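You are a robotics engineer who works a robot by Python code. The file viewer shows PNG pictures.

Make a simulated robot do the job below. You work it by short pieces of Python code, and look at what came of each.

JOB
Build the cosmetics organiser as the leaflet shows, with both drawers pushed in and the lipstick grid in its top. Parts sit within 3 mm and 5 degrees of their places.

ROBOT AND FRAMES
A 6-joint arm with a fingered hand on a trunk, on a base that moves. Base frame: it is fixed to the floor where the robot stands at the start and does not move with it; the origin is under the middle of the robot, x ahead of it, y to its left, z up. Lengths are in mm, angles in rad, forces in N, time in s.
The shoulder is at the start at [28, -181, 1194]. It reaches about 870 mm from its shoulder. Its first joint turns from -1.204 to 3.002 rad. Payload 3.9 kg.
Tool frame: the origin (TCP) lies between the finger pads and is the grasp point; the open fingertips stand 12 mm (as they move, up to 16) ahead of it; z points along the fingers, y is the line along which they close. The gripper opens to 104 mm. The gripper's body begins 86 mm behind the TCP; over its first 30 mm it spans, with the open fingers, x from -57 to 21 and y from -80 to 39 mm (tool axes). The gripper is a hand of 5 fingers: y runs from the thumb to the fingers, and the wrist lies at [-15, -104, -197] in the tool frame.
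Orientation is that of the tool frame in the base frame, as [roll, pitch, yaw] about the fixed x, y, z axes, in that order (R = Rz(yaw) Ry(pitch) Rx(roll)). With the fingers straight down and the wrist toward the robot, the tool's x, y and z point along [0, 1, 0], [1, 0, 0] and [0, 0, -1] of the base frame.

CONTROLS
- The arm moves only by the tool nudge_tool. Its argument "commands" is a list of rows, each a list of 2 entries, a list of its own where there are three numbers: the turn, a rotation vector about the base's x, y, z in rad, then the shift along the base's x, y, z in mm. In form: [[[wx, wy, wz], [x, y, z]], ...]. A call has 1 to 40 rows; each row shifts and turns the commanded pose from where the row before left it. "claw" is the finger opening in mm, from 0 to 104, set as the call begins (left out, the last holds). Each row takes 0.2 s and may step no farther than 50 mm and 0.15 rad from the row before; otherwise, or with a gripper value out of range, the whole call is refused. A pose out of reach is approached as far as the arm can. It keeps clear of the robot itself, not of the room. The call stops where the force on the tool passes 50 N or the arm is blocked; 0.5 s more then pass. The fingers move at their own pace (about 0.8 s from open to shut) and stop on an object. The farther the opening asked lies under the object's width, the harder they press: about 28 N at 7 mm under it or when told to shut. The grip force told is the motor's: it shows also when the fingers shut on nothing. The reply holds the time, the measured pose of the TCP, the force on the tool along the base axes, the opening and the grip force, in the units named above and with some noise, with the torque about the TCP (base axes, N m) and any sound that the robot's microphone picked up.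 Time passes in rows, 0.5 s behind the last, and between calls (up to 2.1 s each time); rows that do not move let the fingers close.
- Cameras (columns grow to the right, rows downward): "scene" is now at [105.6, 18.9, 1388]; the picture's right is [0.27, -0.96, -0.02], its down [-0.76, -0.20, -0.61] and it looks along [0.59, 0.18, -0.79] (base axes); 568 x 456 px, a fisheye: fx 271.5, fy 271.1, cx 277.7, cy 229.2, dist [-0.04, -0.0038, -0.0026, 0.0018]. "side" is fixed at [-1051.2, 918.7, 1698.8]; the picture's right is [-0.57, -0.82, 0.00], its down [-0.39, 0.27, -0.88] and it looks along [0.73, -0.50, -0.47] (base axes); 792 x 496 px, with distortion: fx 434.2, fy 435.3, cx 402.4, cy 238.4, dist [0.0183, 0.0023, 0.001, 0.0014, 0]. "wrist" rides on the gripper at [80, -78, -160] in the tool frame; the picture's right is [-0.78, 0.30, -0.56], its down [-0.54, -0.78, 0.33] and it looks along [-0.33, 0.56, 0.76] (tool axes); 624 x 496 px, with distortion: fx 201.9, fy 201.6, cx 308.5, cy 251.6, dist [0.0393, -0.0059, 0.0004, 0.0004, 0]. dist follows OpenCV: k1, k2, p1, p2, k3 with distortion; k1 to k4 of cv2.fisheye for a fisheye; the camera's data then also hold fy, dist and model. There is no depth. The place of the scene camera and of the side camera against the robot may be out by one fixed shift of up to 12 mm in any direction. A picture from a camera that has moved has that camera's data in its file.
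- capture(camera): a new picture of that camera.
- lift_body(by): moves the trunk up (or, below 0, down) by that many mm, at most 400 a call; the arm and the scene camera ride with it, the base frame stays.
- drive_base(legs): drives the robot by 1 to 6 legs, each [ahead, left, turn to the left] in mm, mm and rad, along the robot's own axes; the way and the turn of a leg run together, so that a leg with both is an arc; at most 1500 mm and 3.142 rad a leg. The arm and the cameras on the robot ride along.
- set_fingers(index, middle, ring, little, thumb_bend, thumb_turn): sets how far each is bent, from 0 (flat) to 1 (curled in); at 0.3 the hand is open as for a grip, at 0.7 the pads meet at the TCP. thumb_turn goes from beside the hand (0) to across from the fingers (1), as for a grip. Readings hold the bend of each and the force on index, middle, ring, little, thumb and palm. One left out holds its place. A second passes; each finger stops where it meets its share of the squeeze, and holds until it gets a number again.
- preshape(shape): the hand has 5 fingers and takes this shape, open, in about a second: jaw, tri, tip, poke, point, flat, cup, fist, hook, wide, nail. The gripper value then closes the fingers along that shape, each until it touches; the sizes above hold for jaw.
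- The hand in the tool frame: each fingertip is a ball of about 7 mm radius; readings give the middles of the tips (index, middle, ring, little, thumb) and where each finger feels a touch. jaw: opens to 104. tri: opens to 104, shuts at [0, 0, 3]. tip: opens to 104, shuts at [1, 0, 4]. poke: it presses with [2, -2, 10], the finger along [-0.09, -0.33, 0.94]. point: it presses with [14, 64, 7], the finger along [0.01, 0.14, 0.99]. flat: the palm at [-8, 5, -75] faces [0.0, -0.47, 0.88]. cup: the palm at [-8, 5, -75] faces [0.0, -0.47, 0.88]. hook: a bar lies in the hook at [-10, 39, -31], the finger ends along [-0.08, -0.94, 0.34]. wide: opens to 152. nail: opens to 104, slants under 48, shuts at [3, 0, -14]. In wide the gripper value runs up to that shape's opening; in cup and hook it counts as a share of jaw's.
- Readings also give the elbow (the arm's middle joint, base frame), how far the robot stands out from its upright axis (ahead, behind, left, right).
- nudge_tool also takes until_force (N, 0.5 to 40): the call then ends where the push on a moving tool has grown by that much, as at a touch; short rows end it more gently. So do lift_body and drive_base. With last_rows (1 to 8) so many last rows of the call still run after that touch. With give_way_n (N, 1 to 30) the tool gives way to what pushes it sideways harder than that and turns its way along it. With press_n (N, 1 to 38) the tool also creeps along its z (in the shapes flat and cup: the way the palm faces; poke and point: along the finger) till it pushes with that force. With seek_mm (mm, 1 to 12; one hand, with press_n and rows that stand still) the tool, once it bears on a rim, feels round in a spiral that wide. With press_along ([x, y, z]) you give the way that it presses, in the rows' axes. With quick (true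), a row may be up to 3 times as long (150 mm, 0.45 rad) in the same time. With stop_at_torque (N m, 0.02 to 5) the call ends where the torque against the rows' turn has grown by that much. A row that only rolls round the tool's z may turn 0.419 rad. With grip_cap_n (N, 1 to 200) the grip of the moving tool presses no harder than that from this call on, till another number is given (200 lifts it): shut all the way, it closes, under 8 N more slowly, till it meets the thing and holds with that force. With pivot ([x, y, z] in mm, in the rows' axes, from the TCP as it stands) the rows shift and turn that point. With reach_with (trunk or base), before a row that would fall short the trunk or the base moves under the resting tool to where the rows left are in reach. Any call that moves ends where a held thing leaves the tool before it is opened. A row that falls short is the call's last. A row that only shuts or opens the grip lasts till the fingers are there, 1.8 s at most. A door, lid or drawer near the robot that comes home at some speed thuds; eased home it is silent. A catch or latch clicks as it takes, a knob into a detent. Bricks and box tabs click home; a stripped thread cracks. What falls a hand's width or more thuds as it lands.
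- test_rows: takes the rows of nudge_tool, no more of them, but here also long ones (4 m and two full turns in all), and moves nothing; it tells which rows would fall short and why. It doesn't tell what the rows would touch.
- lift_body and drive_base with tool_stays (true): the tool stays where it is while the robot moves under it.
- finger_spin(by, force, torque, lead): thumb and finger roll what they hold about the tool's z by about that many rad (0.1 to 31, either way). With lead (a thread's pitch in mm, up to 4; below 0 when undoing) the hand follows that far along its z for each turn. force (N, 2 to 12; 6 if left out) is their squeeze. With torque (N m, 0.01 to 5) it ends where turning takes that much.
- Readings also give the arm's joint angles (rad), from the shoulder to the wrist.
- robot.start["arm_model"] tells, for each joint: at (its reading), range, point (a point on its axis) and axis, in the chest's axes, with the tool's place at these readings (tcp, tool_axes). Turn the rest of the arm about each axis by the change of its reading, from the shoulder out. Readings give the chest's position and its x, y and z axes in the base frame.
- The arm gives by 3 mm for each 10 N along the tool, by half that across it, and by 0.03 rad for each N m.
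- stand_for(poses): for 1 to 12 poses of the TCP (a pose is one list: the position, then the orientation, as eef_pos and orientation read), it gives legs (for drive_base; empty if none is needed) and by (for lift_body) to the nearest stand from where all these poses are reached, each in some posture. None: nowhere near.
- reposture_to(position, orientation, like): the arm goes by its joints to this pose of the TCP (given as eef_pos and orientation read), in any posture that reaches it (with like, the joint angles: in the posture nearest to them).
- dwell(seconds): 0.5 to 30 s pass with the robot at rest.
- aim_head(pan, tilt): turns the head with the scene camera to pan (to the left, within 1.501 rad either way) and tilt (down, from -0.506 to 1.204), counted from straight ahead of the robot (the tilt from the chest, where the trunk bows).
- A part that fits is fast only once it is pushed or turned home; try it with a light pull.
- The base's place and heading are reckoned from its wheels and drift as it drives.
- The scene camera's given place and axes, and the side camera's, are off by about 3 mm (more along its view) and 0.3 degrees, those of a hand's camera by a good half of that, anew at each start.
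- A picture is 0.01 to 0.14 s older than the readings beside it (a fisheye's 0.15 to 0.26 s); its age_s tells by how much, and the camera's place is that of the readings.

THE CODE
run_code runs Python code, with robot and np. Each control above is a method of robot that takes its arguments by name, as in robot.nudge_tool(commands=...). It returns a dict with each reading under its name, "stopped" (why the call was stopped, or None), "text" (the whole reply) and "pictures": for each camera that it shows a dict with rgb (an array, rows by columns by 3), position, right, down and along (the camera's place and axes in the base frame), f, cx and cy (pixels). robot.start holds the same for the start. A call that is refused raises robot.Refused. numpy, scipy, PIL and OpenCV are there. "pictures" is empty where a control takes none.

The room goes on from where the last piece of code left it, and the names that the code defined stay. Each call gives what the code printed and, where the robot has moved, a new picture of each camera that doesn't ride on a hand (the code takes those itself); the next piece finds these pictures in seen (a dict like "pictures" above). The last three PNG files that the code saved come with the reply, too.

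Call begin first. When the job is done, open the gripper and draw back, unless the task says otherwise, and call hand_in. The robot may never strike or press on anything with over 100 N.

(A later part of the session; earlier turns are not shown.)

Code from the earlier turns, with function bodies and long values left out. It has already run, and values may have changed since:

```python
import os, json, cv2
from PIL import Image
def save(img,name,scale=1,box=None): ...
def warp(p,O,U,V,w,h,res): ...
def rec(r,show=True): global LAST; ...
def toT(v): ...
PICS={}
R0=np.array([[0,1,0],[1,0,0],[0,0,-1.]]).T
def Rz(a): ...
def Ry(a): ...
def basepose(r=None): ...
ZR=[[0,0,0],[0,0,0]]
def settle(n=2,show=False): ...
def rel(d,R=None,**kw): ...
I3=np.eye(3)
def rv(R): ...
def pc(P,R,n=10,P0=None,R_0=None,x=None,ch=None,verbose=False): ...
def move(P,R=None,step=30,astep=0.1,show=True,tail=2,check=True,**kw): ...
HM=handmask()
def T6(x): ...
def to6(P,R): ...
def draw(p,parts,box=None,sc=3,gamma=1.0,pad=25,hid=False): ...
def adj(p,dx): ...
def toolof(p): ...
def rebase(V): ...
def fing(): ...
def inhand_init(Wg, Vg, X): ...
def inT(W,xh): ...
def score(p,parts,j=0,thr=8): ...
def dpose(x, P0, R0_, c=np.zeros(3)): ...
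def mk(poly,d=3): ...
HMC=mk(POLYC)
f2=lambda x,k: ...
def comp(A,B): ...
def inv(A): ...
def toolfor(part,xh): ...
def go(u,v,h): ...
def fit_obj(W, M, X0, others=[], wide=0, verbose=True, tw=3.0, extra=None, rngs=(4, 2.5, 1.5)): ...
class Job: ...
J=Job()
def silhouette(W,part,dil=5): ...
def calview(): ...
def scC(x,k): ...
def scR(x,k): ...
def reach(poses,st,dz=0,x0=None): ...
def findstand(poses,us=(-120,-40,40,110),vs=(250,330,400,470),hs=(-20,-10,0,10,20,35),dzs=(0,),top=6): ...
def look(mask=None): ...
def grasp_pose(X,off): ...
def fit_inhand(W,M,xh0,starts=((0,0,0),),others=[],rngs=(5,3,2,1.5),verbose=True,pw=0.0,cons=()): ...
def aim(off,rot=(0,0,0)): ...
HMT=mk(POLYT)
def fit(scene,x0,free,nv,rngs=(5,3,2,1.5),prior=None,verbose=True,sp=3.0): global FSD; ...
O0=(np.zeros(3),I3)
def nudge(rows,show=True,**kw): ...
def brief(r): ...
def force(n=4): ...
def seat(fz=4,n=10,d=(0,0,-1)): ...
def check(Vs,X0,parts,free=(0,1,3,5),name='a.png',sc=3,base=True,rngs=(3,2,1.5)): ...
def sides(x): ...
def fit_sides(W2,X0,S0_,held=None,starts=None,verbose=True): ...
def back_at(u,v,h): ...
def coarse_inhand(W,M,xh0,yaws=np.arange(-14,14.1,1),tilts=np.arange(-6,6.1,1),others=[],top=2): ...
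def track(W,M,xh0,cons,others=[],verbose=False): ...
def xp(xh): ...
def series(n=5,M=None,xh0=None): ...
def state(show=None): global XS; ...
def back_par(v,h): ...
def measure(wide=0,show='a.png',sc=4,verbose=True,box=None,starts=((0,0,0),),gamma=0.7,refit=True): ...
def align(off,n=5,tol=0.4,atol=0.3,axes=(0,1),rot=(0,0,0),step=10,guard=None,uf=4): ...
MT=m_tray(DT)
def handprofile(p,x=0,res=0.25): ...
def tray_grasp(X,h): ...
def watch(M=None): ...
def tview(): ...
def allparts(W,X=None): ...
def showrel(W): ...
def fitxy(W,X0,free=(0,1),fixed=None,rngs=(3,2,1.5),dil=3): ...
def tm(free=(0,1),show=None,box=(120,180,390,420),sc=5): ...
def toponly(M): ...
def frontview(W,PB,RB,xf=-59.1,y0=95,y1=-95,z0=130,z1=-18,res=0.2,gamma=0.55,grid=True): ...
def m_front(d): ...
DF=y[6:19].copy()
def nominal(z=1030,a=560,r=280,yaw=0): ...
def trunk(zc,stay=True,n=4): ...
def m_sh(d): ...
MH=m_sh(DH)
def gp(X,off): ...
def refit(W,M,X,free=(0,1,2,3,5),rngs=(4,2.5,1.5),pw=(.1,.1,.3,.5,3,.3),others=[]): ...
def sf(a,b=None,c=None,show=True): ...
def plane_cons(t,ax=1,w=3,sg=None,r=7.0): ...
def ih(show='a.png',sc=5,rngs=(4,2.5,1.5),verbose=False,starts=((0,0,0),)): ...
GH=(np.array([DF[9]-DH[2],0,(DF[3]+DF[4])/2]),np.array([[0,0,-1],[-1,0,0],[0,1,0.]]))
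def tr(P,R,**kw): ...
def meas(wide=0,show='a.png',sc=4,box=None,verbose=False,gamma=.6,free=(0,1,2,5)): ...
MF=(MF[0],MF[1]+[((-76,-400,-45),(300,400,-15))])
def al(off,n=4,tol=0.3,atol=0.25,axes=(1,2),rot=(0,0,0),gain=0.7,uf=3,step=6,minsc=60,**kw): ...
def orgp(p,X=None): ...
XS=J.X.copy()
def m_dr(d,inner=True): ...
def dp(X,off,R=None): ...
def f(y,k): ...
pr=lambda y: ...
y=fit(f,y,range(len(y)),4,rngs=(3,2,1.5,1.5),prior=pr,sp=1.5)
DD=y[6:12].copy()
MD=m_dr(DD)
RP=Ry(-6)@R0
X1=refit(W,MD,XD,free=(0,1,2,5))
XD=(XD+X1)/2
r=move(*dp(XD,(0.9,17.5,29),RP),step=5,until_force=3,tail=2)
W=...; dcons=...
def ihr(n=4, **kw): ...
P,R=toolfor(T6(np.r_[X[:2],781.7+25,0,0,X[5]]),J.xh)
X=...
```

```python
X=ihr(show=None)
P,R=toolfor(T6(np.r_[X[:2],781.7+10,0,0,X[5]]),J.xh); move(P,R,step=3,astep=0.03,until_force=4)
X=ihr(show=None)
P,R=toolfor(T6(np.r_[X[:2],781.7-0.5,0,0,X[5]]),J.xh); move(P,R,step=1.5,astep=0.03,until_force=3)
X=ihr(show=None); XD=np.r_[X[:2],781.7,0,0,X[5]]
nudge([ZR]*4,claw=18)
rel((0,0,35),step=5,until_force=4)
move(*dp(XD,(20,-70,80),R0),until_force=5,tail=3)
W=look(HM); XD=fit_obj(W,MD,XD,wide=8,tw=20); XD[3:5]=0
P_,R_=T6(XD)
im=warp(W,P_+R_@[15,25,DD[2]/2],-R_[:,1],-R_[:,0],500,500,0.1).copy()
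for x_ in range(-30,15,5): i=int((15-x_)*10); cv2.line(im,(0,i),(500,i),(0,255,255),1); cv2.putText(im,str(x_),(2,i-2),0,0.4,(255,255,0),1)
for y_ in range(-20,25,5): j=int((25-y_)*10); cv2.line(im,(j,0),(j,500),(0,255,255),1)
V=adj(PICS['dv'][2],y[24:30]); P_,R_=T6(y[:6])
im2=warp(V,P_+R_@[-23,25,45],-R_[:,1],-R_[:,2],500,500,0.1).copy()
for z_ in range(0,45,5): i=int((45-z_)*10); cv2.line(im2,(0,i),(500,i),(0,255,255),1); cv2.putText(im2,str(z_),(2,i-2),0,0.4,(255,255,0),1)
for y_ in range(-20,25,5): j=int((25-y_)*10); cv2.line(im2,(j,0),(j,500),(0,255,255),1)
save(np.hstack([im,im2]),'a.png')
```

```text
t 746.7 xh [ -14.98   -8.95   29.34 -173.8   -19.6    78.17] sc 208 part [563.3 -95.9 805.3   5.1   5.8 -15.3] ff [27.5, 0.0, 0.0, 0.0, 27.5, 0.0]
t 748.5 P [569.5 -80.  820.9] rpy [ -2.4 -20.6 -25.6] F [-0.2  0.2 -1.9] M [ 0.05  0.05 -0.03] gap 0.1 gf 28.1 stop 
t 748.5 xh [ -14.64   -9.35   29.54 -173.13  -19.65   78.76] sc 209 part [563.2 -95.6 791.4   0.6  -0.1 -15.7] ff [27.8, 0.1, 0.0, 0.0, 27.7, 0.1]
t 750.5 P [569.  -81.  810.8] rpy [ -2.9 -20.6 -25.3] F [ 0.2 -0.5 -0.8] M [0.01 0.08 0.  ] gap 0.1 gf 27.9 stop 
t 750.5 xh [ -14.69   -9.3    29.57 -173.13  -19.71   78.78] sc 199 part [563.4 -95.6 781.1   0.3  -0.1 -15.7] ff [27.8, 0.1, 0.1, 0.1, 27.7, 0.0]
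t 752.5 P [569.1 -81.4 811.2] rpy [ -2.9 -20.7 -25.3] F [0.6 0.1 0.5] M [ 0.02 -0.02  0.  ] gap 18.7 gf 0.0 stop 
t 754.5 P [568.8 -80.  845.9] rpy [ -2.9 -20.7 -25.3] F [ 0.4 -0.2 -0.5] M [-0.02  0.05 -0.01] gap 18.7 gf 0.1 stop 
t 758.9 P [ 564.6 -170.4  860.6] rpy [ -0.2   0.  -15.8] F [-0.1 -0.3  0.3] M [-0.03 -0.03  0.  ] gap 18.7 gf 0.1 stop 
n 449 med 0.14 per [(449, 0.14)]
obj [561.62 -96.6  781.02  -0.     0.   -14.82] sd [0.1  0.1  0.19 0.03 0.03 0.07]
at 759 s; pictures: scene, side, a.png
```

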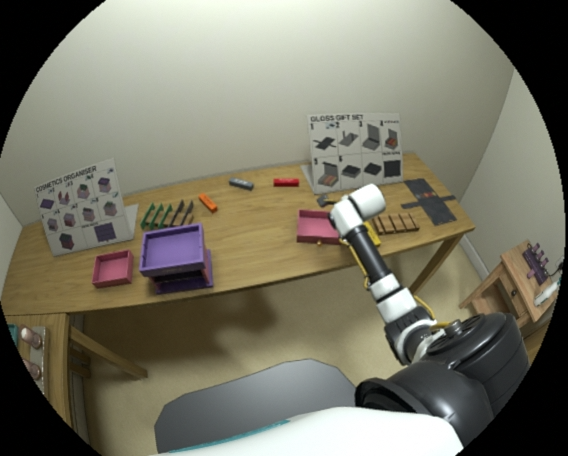

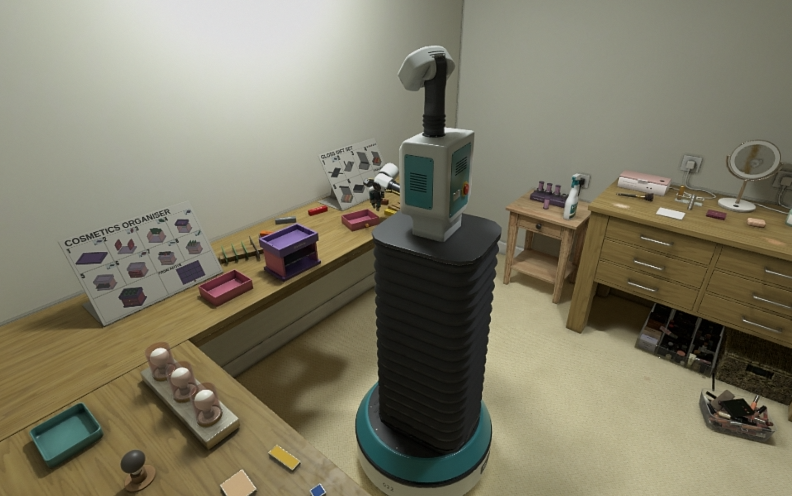

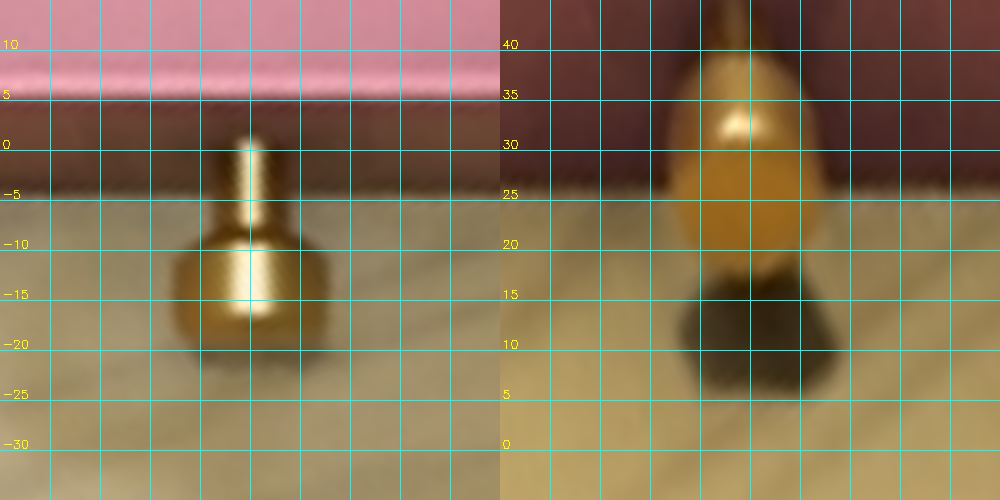

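```python
DK=dict(stem=4,head=8,x0=-11,x1=-19)
rec(robot.preshape(shape='jaw'),False); nudge([ZR]*5,claw=22,show=False); fing()
RP=Ry(-8)@R0
move(*dp(XD,(-1,17.5,62),RP),until_force=5,tail=3)
W=look(HM); X1=refit(W,MD,XD,free=(0,1,2,5)); XD=(XD+X1)/2
r=move(*dp(XD,(0.9,17.5,28),RP),step=5,until_force=3,tail=2)
def dcons():
    T=np.array(LAST['fingertips']); return [(((T[0]+T[1])/2+T[4])/2,0,1.25,2)]
J.consf=dcons; J.mask=HMC
if not r['stopped']:
    nudge([ZR]*6,claw=0); fing()
    W=look(HMC); J.xh=to6(*comp(inv(toolof(W)),T6(XD)))
    X=ihr(starts=[(0,0,a) for a in (-10,-5,0,5,10)])
    rel((0,0,20),step=3); X=ihr(starts=[(a,0,b) for a in (-8,-4,0) for b in (-6,0,6)])
    for i in range(3):
        settle(6); X=ihr(starts=[(0,0,b) for b in (-6,0,6)]); print(LAST['fingertips'])
```

```text
tips [[6.6, 18.2, 3.5], [-10.8, 17.8, 3.9], [-27.1, 18.9, -0.7], [-43.1, 20.7, -11.8], [0.0, -17.1, 2.7]] ff [0.1, 0.0, 0.0, 0.0, 0.0, 0.0] bend [0.62, 0.62, 0.61, 0.61, 0.62, 1.0]
t 766.8 P [564.8 -80.2 841.9] rpy [ -0.1  -7.6 -15.2] F [-0.3 -0.2 -0.5] M [0.   0.   0.02] gap 21.9 gf 0.1 stop 
n 496 med 0.12 per [(496, 0.12)]
refit [561.37 -94.66 781.94   0.     0.   -14.76] score 210
t 768.8 P [566.8 -79.6 808.7] rpy [  0.1  -8.4 -14.7] F [-0.9 -0.5  0. ] M [-0.03  0.04  0.01] gap 21.9 gf 0.0 stop 
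t 770.8 P [566.6 -79.5 809.1] rpy [  0.   -8.4 -14.5] F [ 0.  -0.3 -0.2] M [ 0.    0.04 -0.01] gap 0.0 gf 27.7 stop 
tips [[5.5, 6.3, 5.1], [-9.3, 4.0, 3.1], [-26.6, 2.3, -1.2], [-42.5, 2.0, -12.5], [0.8, -6.2, 2.3]] ff [14.1, 8.4, 1.0, 0.0, 23.1, 0.0] bend [0.7, 0.71, 0.72, 0.72, 0.69, 1.0]
t 770.8 xh [-17.6   -9.47  27.6  177.2   -8.31 102.29] sc 187 part [557.2 -94.6 780.8  -1.1   0.2 -26.7] ff [14.1, 8.4, 1.0, 0.0, 23.1, 0.0]
t 772.7 P [565.7 -79.3 829.3] rpy [  0.1  -8.3 -14.7] F [-0.6  1.1 -1.7] M [ 0.06  0.04 -0.01] gap 0.0 gf 27.8 stop 
t 772.7 xh [-17.19  -5.61  23.66 177.91   0.84 104.54] sc 110 part [560.5 -95.  805.2   0.1  -8.8 -29.2] ff [17.5, 7.5, 1.1, 0.8, 26.4, 0.0]
t 774.2 xh [-16.57  -6.1   23.66 178.53  -0.01 104.2 ] sc 102 part [560.1 -94.3 805.2   0.7  -7.9 -28.9] ff [16.7, 8.1, 0.9, 0.6, 25.9, 0.1]
[[7.3, 5.3, 4.2], [-10.7, 4.3, 3.1], [-26.5, 3.3, 0.5], [-41.1, 0.6, -12.8], [0.8, -6.2, 2.3]]
t 775.5 xh [-16.89  -6.15  23.45 178.26   0.07 104.14] sc 102 part [560.  -94.6 805.4   0.4  -8.  -28.8] ff [16.7, 8.5, 1.3, 0.4, 26.6, 0.1]
[[7.3, 5.3, 4.2], [-10.7, 4.3, 3.1], [-27.7, 1.9, 0.0], [-41.6, 0.5, -12.8], [0.8, -6.2, 2.3]]
t 776.8 xh [-17.46  -6.61  22.55 177.68  -0.02 103.44] sc 95 part [559.3 -95.  806.2  -0.3  -8.  -28.1] ff [16.2, 9.0, 1.3, 0.0, 26.4, 0.0]
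[[6.1, 6.1, 3.8], [-11.7, 3.2, 3.0], [-27.7, 1.9, 0.0], [-42.8, 3.0, -12.2], [1.1, -7.3, 2.1]]
at 777 s; pictures: scene, side, a.png
```

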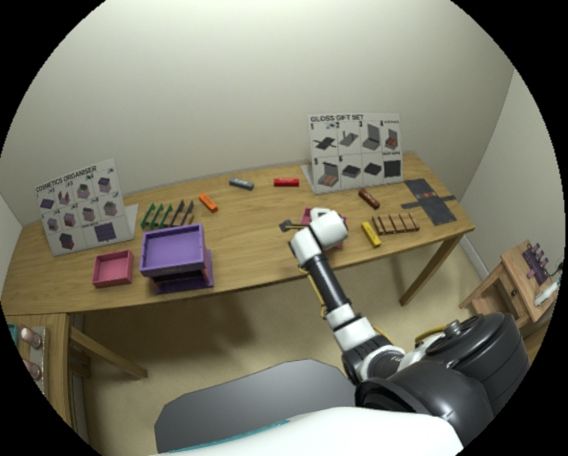

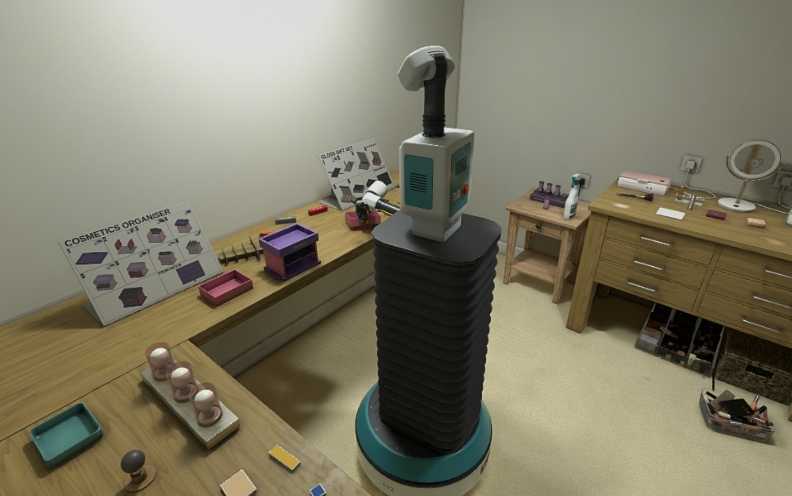

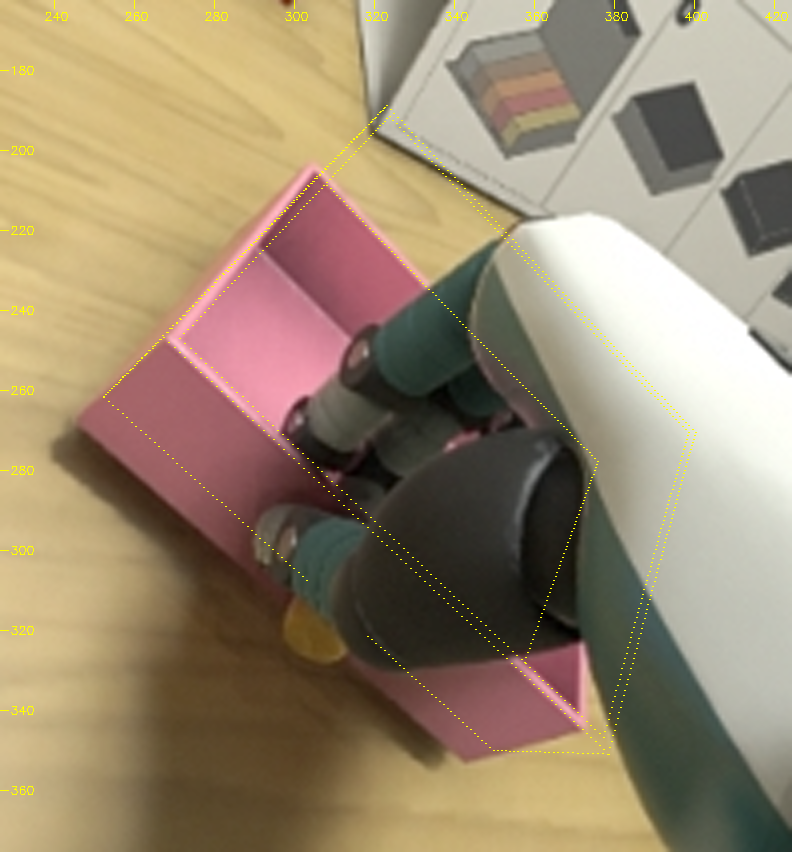

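```python
X=ihr(starts=[(a,0,0) for a in (-20,-15,-10,10,15,20)])
P,R=toolfor(T6(np.r_[X[:2],781.7+25,0,0,X[5]]),J.xh); move(P,R,step=3,astep=0.03)
X=ihr(starts=[(0,0,0),(-4,0,0),(4,0,0)])
for i in range(4):
    settle(6); X=ihr(starts=[(0,0,b) for b in (-3,0,3)])
```

```text
t 776.8 xh [-15.7  -13.47  26.79 178.1  -16.22 103.44] sc 135 part [553.7 -91.7 801.    0.1   8.2 -27.5] ff [16.2, 9.0, 1.3, 0.0, 26.4, 0.0]
t 778.5 P [562.4 -78.5 836.5] rpy [ -1.7 -16.2 -14.2] F [ 0.1  0.2 -0.8] M [ 0.01  0.05 -0.01] gap 0.0 gf 28.2 stop 
t 778.5 xh [-15.95 -13.37  27.03 178.31 -16.23 103.3 ] sc 128 part [553.8 -91.9 806.4   0.4   0.1 -27.4] ff [16.2, 9.1, 0.9, 0.5, 26.6, 0.0]
t 779.8 xh [ -14.94  -13.26   27.25 -179.09  -16.3   101.83] sc 200 part [554.3 -91.  806.2   2.5   0.1 -26. ] ff [14.3, 11.8, 0.8, 0.2, 27.0, 0.0]
t 781.1 xh [ -14.97  -13.23   27.27 -179.11  -16.36  101.74] sc 202 part [554.3 -91.  806.2   2.5   0.1 -25.9] ff [14.2, 11.8, 0.8, 0.2, 27.0, 0.0]
t 782.4 xh [-16.06 -13.99  26.06 177.81 -16.07 104.19] sc 135 part [553.  -91.8 807.2   0.1  -0.1 -28.2] ff [14.7, 11.6, 0.7, 0.2, 26.9, 0.0]
t 783.7 xh [-16.09 -13.97  26.12 177.83 -16.06 104.18] sc 135 part [553.  -91.8 807.2   0.1  -0.1 -28.2] ff [14.7, 11.6, 0.6, 0.1, 27.0, 0.0]
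at 784 s; pictures: scene, side, a.png
```

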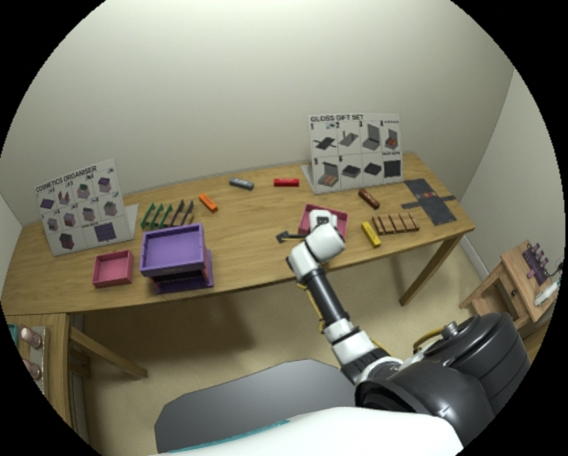

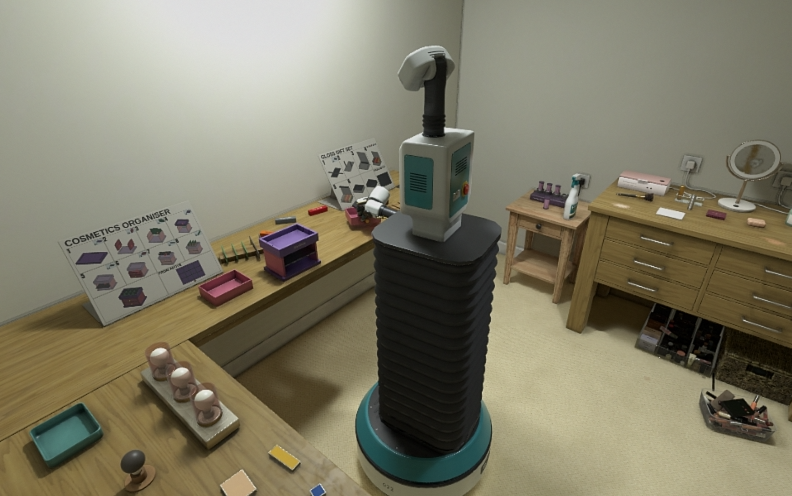

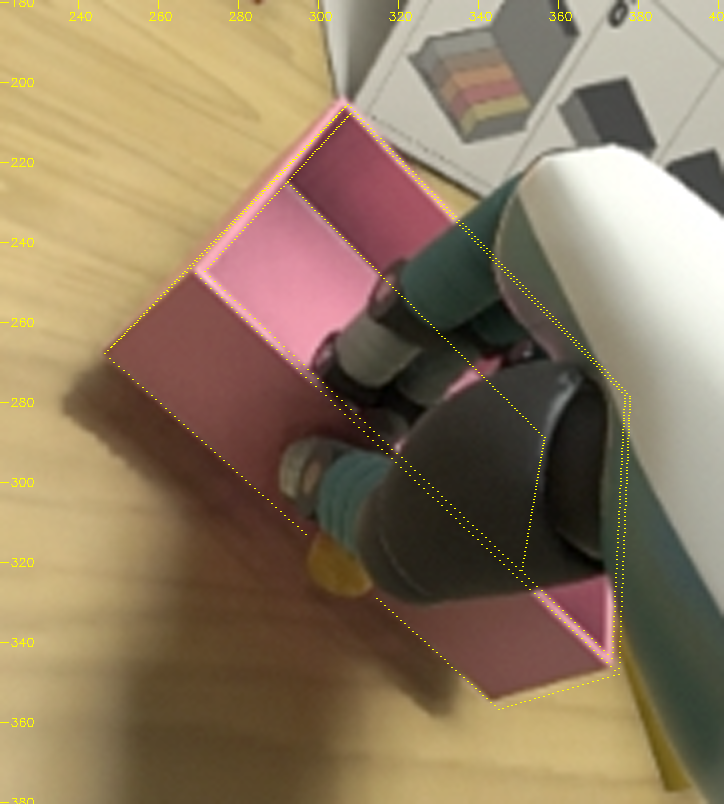

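```python
def ihr(n=3,starts=((0,0,0),),show='a.png',wide=True):
    W=look(J.mask); J.W=W; J.cons=J.consf(); best=(-1,)
    for st in starts:
      for rngs in ((2,1.5),(5,3,2,1.5))[:1+wide]:
        x=to6(*dpose(np.r_[0,0,0,st],*T6(J.xh)))
        for i in range(n):
            x2=fit_inhand(W,J.M,x,cons=J.cons,pw=np.ones(6)*.05,rngs=rngs,verbose=False); dd=np.abs(np.degrees(rv(T6(x2)[1]@T6(x)[1].T))).max(); x=x2
            if dd<0.1: break
        sc=score(W,[(*J.M,*inT(W,x))])
        if sc>best[0]: best=(sc,x)
    J.sc,J.xh=best; X=to6(*inT(W,J.xh)); print('t',LAST['clock'],'xh',J.xh,'sc',round(J.sc),'part',X.round(1),'ff',LAST['finger forces'])
    if show: Image.fromarray(draw(W,[(*J.M,*inT(W,J.xh))],sc=4,gamma=.8,pad=25)).save(show)
    return X
J.xh=np.array([-14.97,-13.23,27.27,-179.11,-16.36,101.74]); X=ihr()
MHF=(MH,(GH[0]+[0,0,-0.5],GH[1]))
J.fixed=[(MF,O0),MHF]; J.X=XS.copy(); J.ref=np.array([DD[0],0,0.])
GD1=(np.array([-59.1,0,0.]),I3); GD2=(np.array([-59.1,0,DF[3]+4.4]),I3); J.goal=GD1
poses=[aim((-135,0,2)),aim((-40,0,2)),aim((-135,0,50)),aim((-150,0,130))]; print(poses[0])
res=findstand(poses,us=(-300,-240,-180),vs=(330,400,470),hs=(5,15,25,35),top=10)
```

```text
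t 783.7 xh [ -15.36  -13.63   26.59 -179.7   -16.19  102.2 ] sc 205 part [553.6 -91.2 806.8   2.   -0.  -26.3] ff [14.7, 11.6, 0.6, 0.1, 27.0, 0.0]
(array([329.25, 347.46, 826.6 ]), array([[-0.23,  0.93,  0.28],
       [ 0.97,  0.24,  0.01],
       [-0.06,  0.27, -0.96]]))
(-300, 470, 25, 0, np.float64(0.55), 95, array([ 0.07,  0.33,  1.58,  0.04, -0.75,  0.3 ]), array([-123.,  239.,  979.]))
(-300, 330, 35, 0, np.float64(0.58), 93, array([ 0.11,  0.17,  1.54, -0.28, -0.82,  0.51]), array([-102.,  183.,  968.]))
(-300, 400, 25, 0, np.float64(0.54), 92, array([ 0.16,  0.14,  1.52, -0.13, -0.79,  0.27]), array([-121.,  237.,  970.]))
(-240, 470, 15, 0, np.float64(0.46), 107, array([ 0.06,  0.09,  1.69, -0.  , -0.82,  0.04]), array([-128.,  285.,  961.]))
(-300, 470, 15, 0, np.float64(0.52), 89, array([ 0.24,  0.12,  1.46,  0.04, -0.78,  0.01]), array([-130.,  293.,  976.]))
(-300, 400, 35, 0, np.float64(0.5), 89, array([-0.02,  0.37,  1.63, -0.14, -0.79,  0.57]), array([-101.,  179.,  979.]))
(-240, 400, 25, 0, np.float64(0.42), 104, array([-0.01,  0.09,  1.73, -0.2 , -0.83,  0.28]), array([-118.,  230.,  959.]))
(-240, 330, 35, 0, np.float64(0.41), 104, array([-0.04,  0.09,  1.73, -0.37, -0.86,  0.51]), array([-97., 176., 959.]))
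(-240, 470, 25, 0, np.float64(0.35), 77, array([-0.11,  0.32,  1.78, -0.04, -0.78,  0.38]), array([-117.,  219.,  973.]))
(-300, 330, 25, 0, np.float64(0.34), 76, array([ 0.25, -0.02,  1.42, -0.31, -0.77,  0.29]), array([-118.,  229.,  975.]))
at 784 s; pictures: a.png
```

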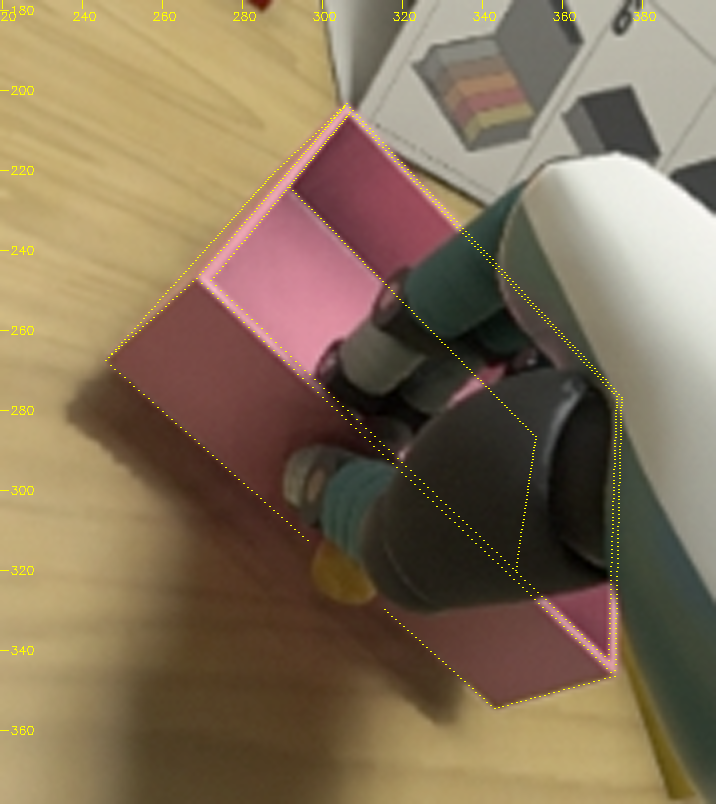

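```python
rel((0,0,60),step=10,show=False)
u,v,h=basepose(); Pn,_=nominal(1010,a=570)
P,R=toolfor((Pn-[0,0,30],Rz(-15)),J.xh); print(pc(P,R)); move(P,R,step=20,astep=0.06)
X=ihr(show=None)
go(-280,380,27); brief(LAST)
X=ihr(show=None)
P,R=aim((-165,0,110)); print(P,pc(P,R)); move(P,R,step=15,astep=0.06)
J.rngs=(2,1.5); X=ihr(show=None)
meas(wide=24,verbose=True,sc=3)
```

```text
{'err': 0.0, 'mar': 0.38, 'sv': 124.76, 'ez': 968.97, 'x': array([ 0.44, -0.03,  1.78, -0.3 , -1.32,  0.19]), 'elbow': array([ 196.,   16., 1001.])}
t 787.6 P [ 608.6    8.2 1008.9] rpy [ -4.  -15.7  -2.5] F [ 0.5  0.2 -1.9] M [ 0.05  0.02 -0.02] gap 0.0 gf 28.2 stop 
t 787.6 xh [-16.69 -13.61  26.63 177.66 -15.8  102.8 ] sc 134 part [601.6  -7.9 980.1  -2.6  -0.4 -15.7] ff [14.6, 10.8, 0.4, 0.3, 26.2, 0.0]
t 791.3 P [ 354.8  415.8 1007.8] rpy [ -3.9 -15.7  12.1] F [-0.3  0.7 -0.9] M [ 0.05  0.07 -0.01] gap 0.0 gf 27.8 stop 
base [-284.9  391.8   27.4]
t 792.4 P [ 354.6  416.4 1007.4] rpy [ -3.8 -15.7  12. ] F [-0.6 -0.2 -1.3] M [ 0.03  0.07 -0.05] gap 0.0 gf 27.8 stop 
t 792.4 xh [-15.77 -13.37  27.08 178.38 -14.54 102.17] sc 110 part [352.6 398.  978.8  -2.   -1.7  -0.6] ff [16.0, 9.6, 3.0, 0.0, 29.0, 0.0]
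[299.76 345.73 935.53] {'err': 0.0, 'mar': 0.38, 'sv': 113.89, 'ez': 968.04, 'x': array([ 0.1 ,  0.17,  1.99, -0.09, -1.21,  0.29]), 'elbow': array([-110.,  209.,  968.])}
t 794.6 P [300.3 346.2 936.9] rpy [ -1.4 -14.7  13.7] F [-0.2 -0.7 -1.8] M [ 0.02  0.08 -0.04] gap 0.0 gf 28.4 stop 
t 794.6 xh [-14.37 -13.18  27.09 178.   -13.61 104.55] sc 148 part [297.5 329.7 906.3   0.3  -1.   -0.7] ff [15.1, 9.8, 2.4, 0.0, 27.4, 0.0]
n 275 med 0.22 per [(275, 0.22)]
score 148 change [ 0.   -0.01  0.   -0.01  0.02 -0.01] sd [0.18 0.18 0.33 0.14 0.23 0.12] cons err [0.11]
n 250 med 0.18 per [(241, 0.17), (9, 0.59)]
obj [523.13 339.29 787.26   0.06   0.02   2.56] sd [1.01 0.2  0.52 0.07 0.07 0.18]
t 794.6 xh [-14.36 -13.18  27.11 178.02 -13.6  104.53] sc 149 168 X [523.13 339.29 787.26   2.56] REL [-166.93   -5.6   120.88] rot [ 0.25 -0.99 -3.26]
at 795 s; pictures: scene, side, a.png
```

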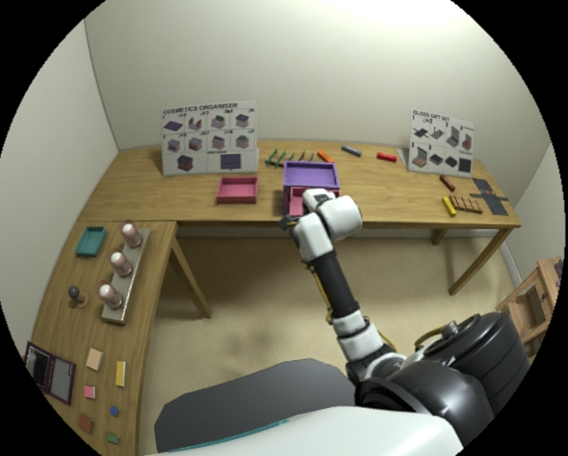

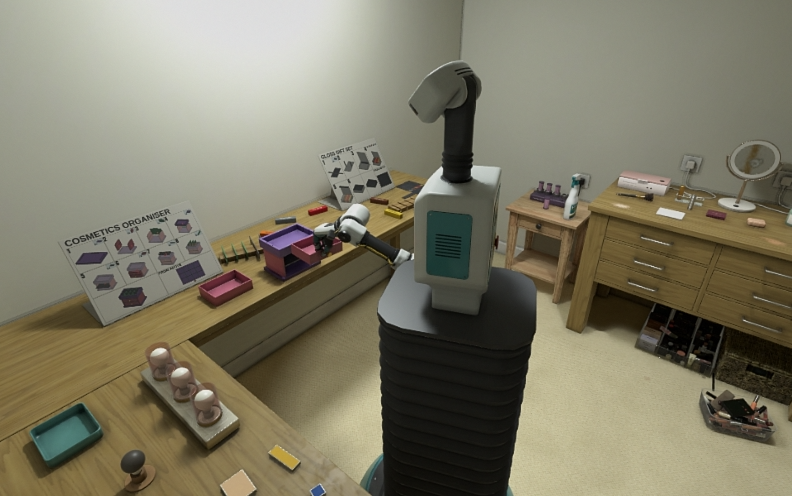

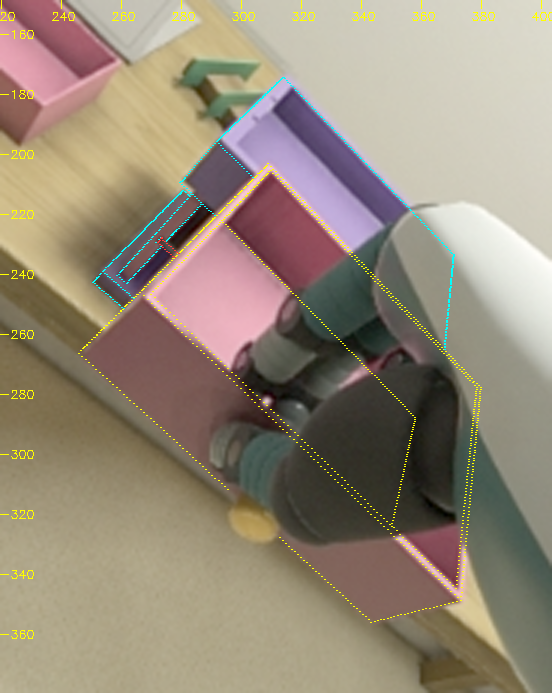

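```python
TT=(np.array([DF[6]+65.1,DF[10],DF[2]+DF[8]]),I3)
MTI=([e for e in MT[0][12:]],[])
MF2=(MF[0],[b for b in MF[1] if not (abs(b[1][2]-(DF[2]+DF[8]))<1e-6)])
J.fixed=[(MF2,O0),MHF,((MTI[0],MT[1]),TT)]
J.X[2]=795.5; J.X[3:5]=0
P,R=aim((-160,0,12)); move(P,R,step=15,astep=0.06,until_force=5,tail=3)
def ms(W,M,x0,others=[],n=14,sd=(1,1,1.2,1.5,1.5,1.5),seed=0,cons=(),c=np.zeros(3)):
    rg=np.random.default_rng(seed); out=[]
    for i in range(n):
        x=to6(*dpose(rg.normal(size=6)*np.array(sd)*(i>0),*T6(x0),c=c))
        for k in range(2): x=fit_inhand(W,M,x,others=others,cons=cons,pw=np.ones(6)*.05,rngs=(2.5,1.5) if k==0 else (1.5,),verbose=False)
        out.append((score(W,[(*M,*inT(W,x))]+others),x))
    out.sort(key=lambda o:-o[0]); print('scores',[round(o[0]) for o in out]); return out[0][1]
W=look(J.mask); J.xh=ms(W,MD,J.xh,cons=J.consf())
meas(wide=16,verbose=True,sc=4)
```

```text
t 799.4 P [307.1 347.4 838.5] rpy [ -1.8 -13.5  16.9] F [-0.2 -0.8 -1.3] M [-0.03  0.05 -0.01] gap 0.0 gf 27.9 stop 
scores [196, 195, 146, 146, 146, 145, 145, 145, 141, 141, 140, 123, 105, 104]
n 273 med 0.15 per [(273, 0.15)]
score 196 change [-0.01  0.03  0.06 -0.01  0.   -0.  ] sd [0.12 0.18 0.36 0.14 0.18 0.1 ] cons err [0.17]
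n 609 med 0.24 per [(365, 0.29), (72, 0.17), (172, 0.23)]
obj [517.65 337.05 792.53   0.03   0.18   2.37] sd [0.65 0.17 0.14 0.06 0.05 0.18]
t 799.4 xh [ -15.09  -12.95   27.72 -179.57  -13.73  102.57] sc 196 215 X [517.65 337.05 792.53   2.37] REL [-154.06    4.29   13.93] rot [ 1.61 -0.01  1.99]
at 799 s; pictures: scene, side, a.png
```

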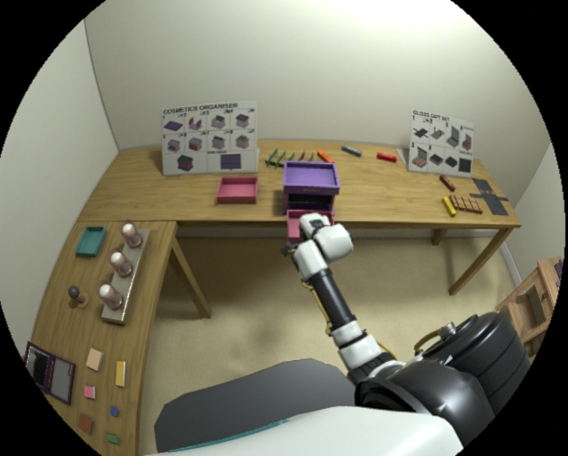

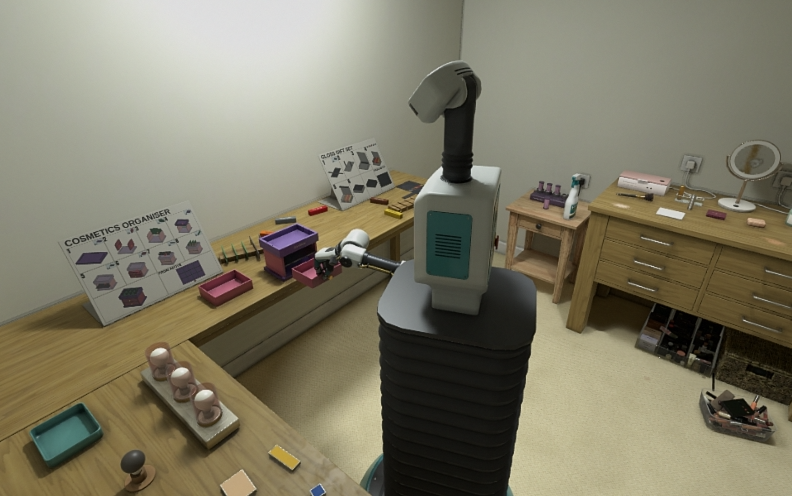

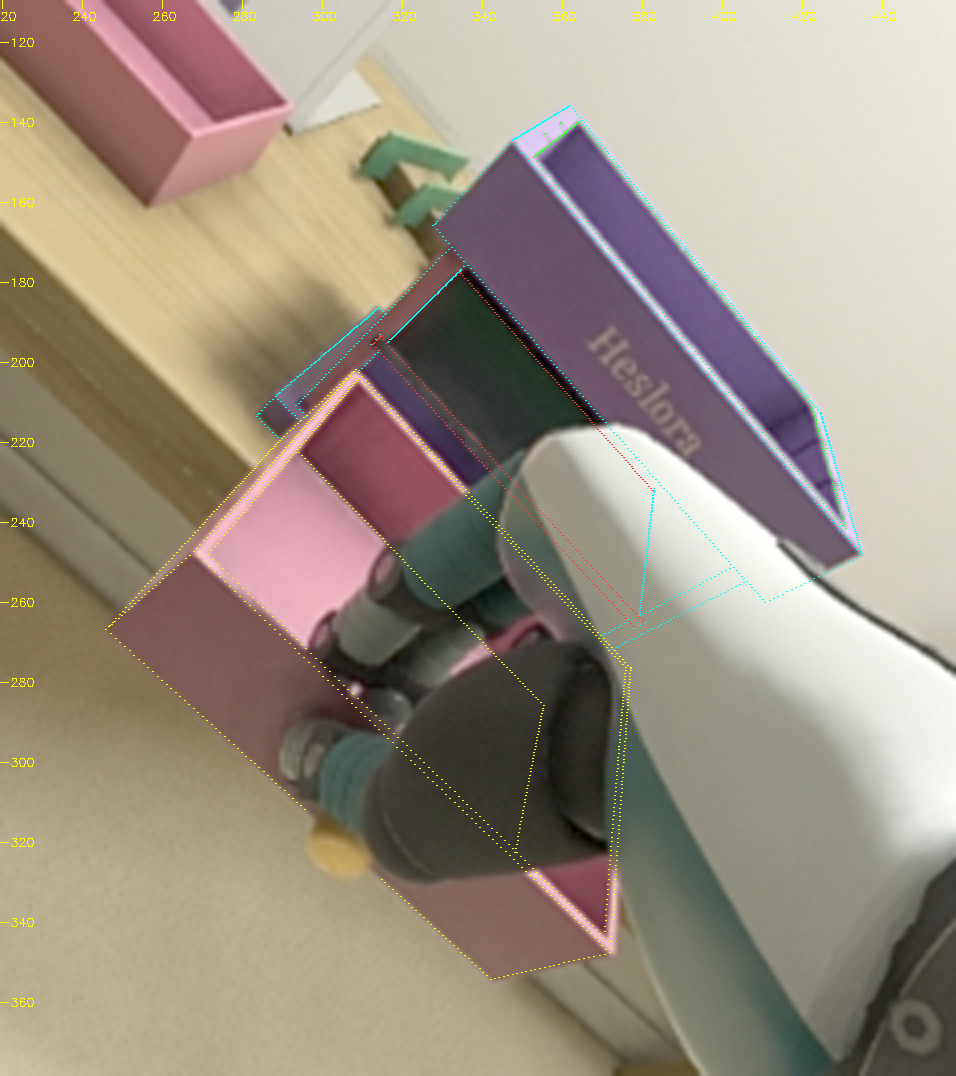

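```python
J.X[3:5]=0
print(al((-135,0,3),n=1,step=8,minsc=120)); print(al((-120,0,1.6),n=3,tol=0.5,atol=0.4,sc=4,minsc=120))
```

```text
t 801.1 xh [-15.51 -12.92  27.7  179.93 -13.34 102.56] sc 186 210 X [520.3  337.94 791.66   2.7 ] REL [-137.58    0.21    3.75] rot [-0.3  -0.46  0.06]
None
t 802.4 xh [-15.5  -12.91  27.72 179.98 -13.29 102.52] sc 198 226 X [521.4  338.82 792.26   2.59] REL [-121.02   -1.03    1.71] rot [-0.49 -0.14  0.18]
t 803.2 xh [-15.9  -12.48  28.52 179.7  -13.24 102.95] sc 191 220 X [521.14 338.14 792.64   2.49] REL [-119.33   -0.56    0.53] rot [-0.06 -0.05 -0.19]
t 804.0 xh [-16.07 -12.62  28.28 179.29 -13.27 103.48] sc 188 193 X [519.97 337.79 792.91   2.65] REL [-118.82   -1.11    1.05] rot [-0.17 -0.1  -0.87]
None
at 804 s; pictures: scene, side, a.png
```

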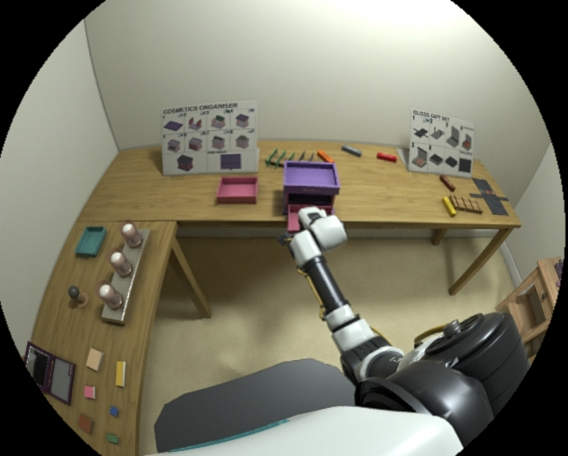

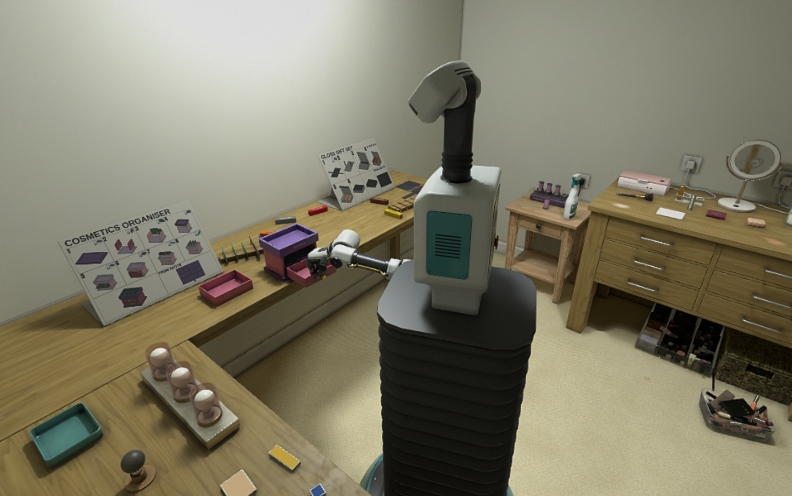

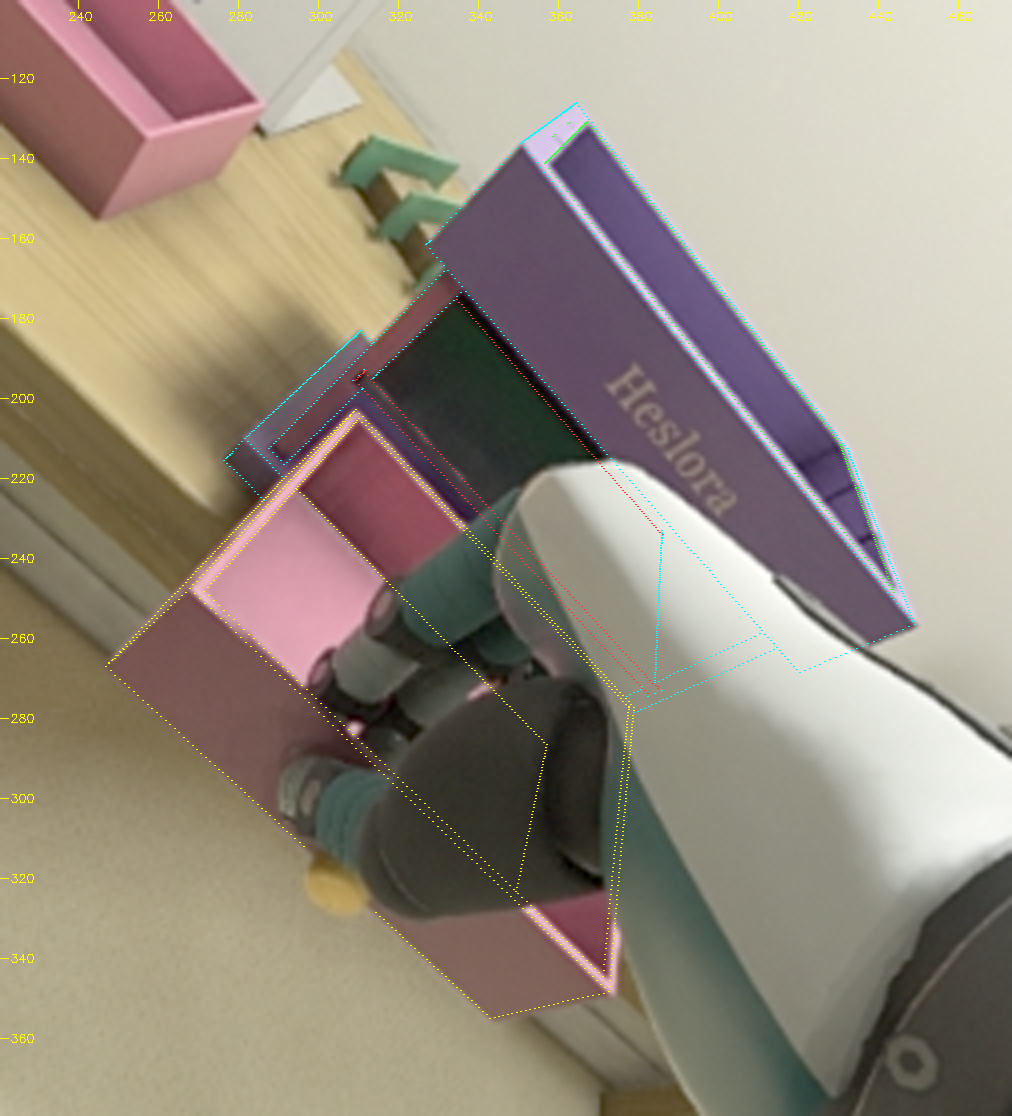

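```python
fw=Rz(J.X[5])[:,0]
print(al((-118,0,1.6),n=1,gain=0.8,minsc=120,show=None))
F0=force(3)
r=rel(fw*20,step=1.5,until_force=2.5,tail=1); print(force(3)-F0)
meas(sc=4)
```

```text
t 804.8 xh [-16.05 -12.6   28.34 179.36 -13.26 103.44] sc 189 183 X [520.4  337.52 792.45   2.63] REL [-118.69   -0.23    1.58] rot [-0.06  0.1  -0.26]
None
t 808.9 P [365.2 350.4 826.7] rpy [ -2.5 -12.7  16. ] F [ 0.2 -0.2 -1.3] M [ 0.04  0.05 -0.01] gap 0.0 gf 28.0 stop 
[-0.25 -0.86  0.9 ]
t 809.6 xh [-16.23 -11.96  28.31 179.88 -12.66 102.27] sc 140 153 X [521.95 336.92 792.12   2.5 ] REL [-99.58   2.48   3.44] rot [ 0.22 -0.45  0.98]
at 810 s; pictures: scene, side, a.png
```

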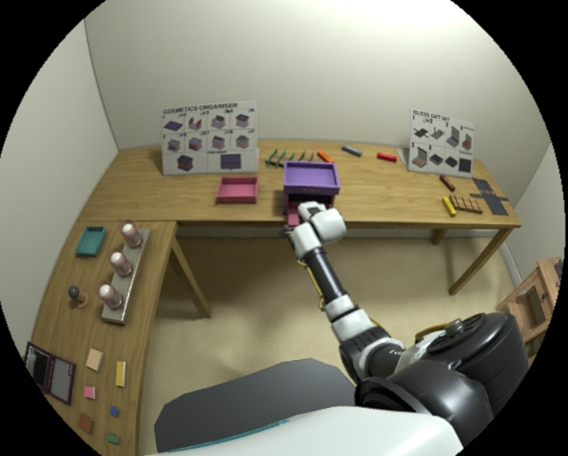

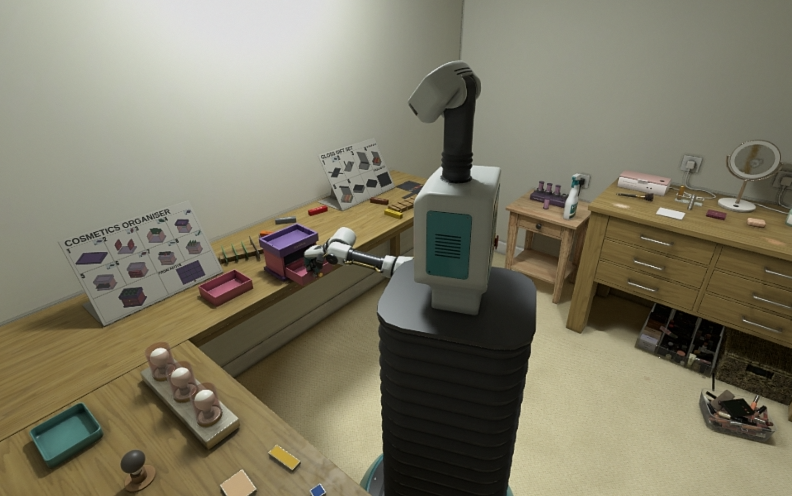

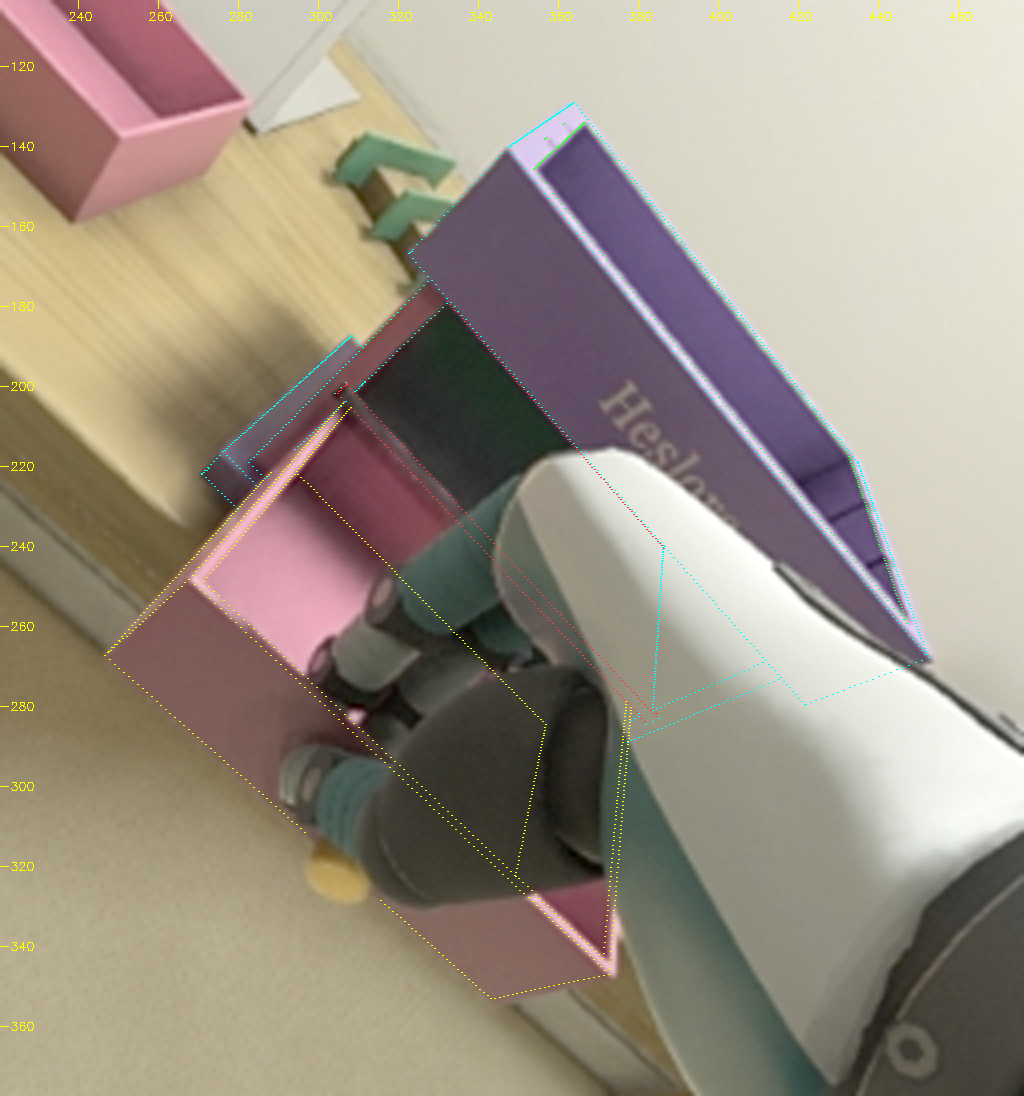

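```python
rel(Rz(J.X[5])@[0,-0.7,-0.8],show=False,tail=0)
for d in (22,22):
    r=rel(fw*d,step=2.5,until_force=3,tail=1,show=False); print(r['stopped'],(force(3)-F0).round(1),toT(LAST['moment']).round(2))
    e=meas(sc=4)
    if r['stopped']: break
```

```text
None [-0.2 -1.7  0.3] [ 0.06  0.05 -0.07]
t 812.9 xh [ -16.31  -12.12   28.09 -179.98  -13.02  101.42] sc 134 151 X [520.4  337.39 792.72   2.29] REL [-76.3    2.51   1.67] rot [ 0.13 -0.05  1.95]
None [-0.6 -1.4  0.1] [-0.01  0.08 -0.05]
t 816.0 xh [ -16.13  -11.97   28.72 -179.86  -13.39  101.5 ] sc 125 141 X [520.85 337.38 793.15   2.29] REL [-54.45   2.6    0.28] rot [0.11 0.32 1.83]
at 816 s; pictures: scene, side, a.png
```

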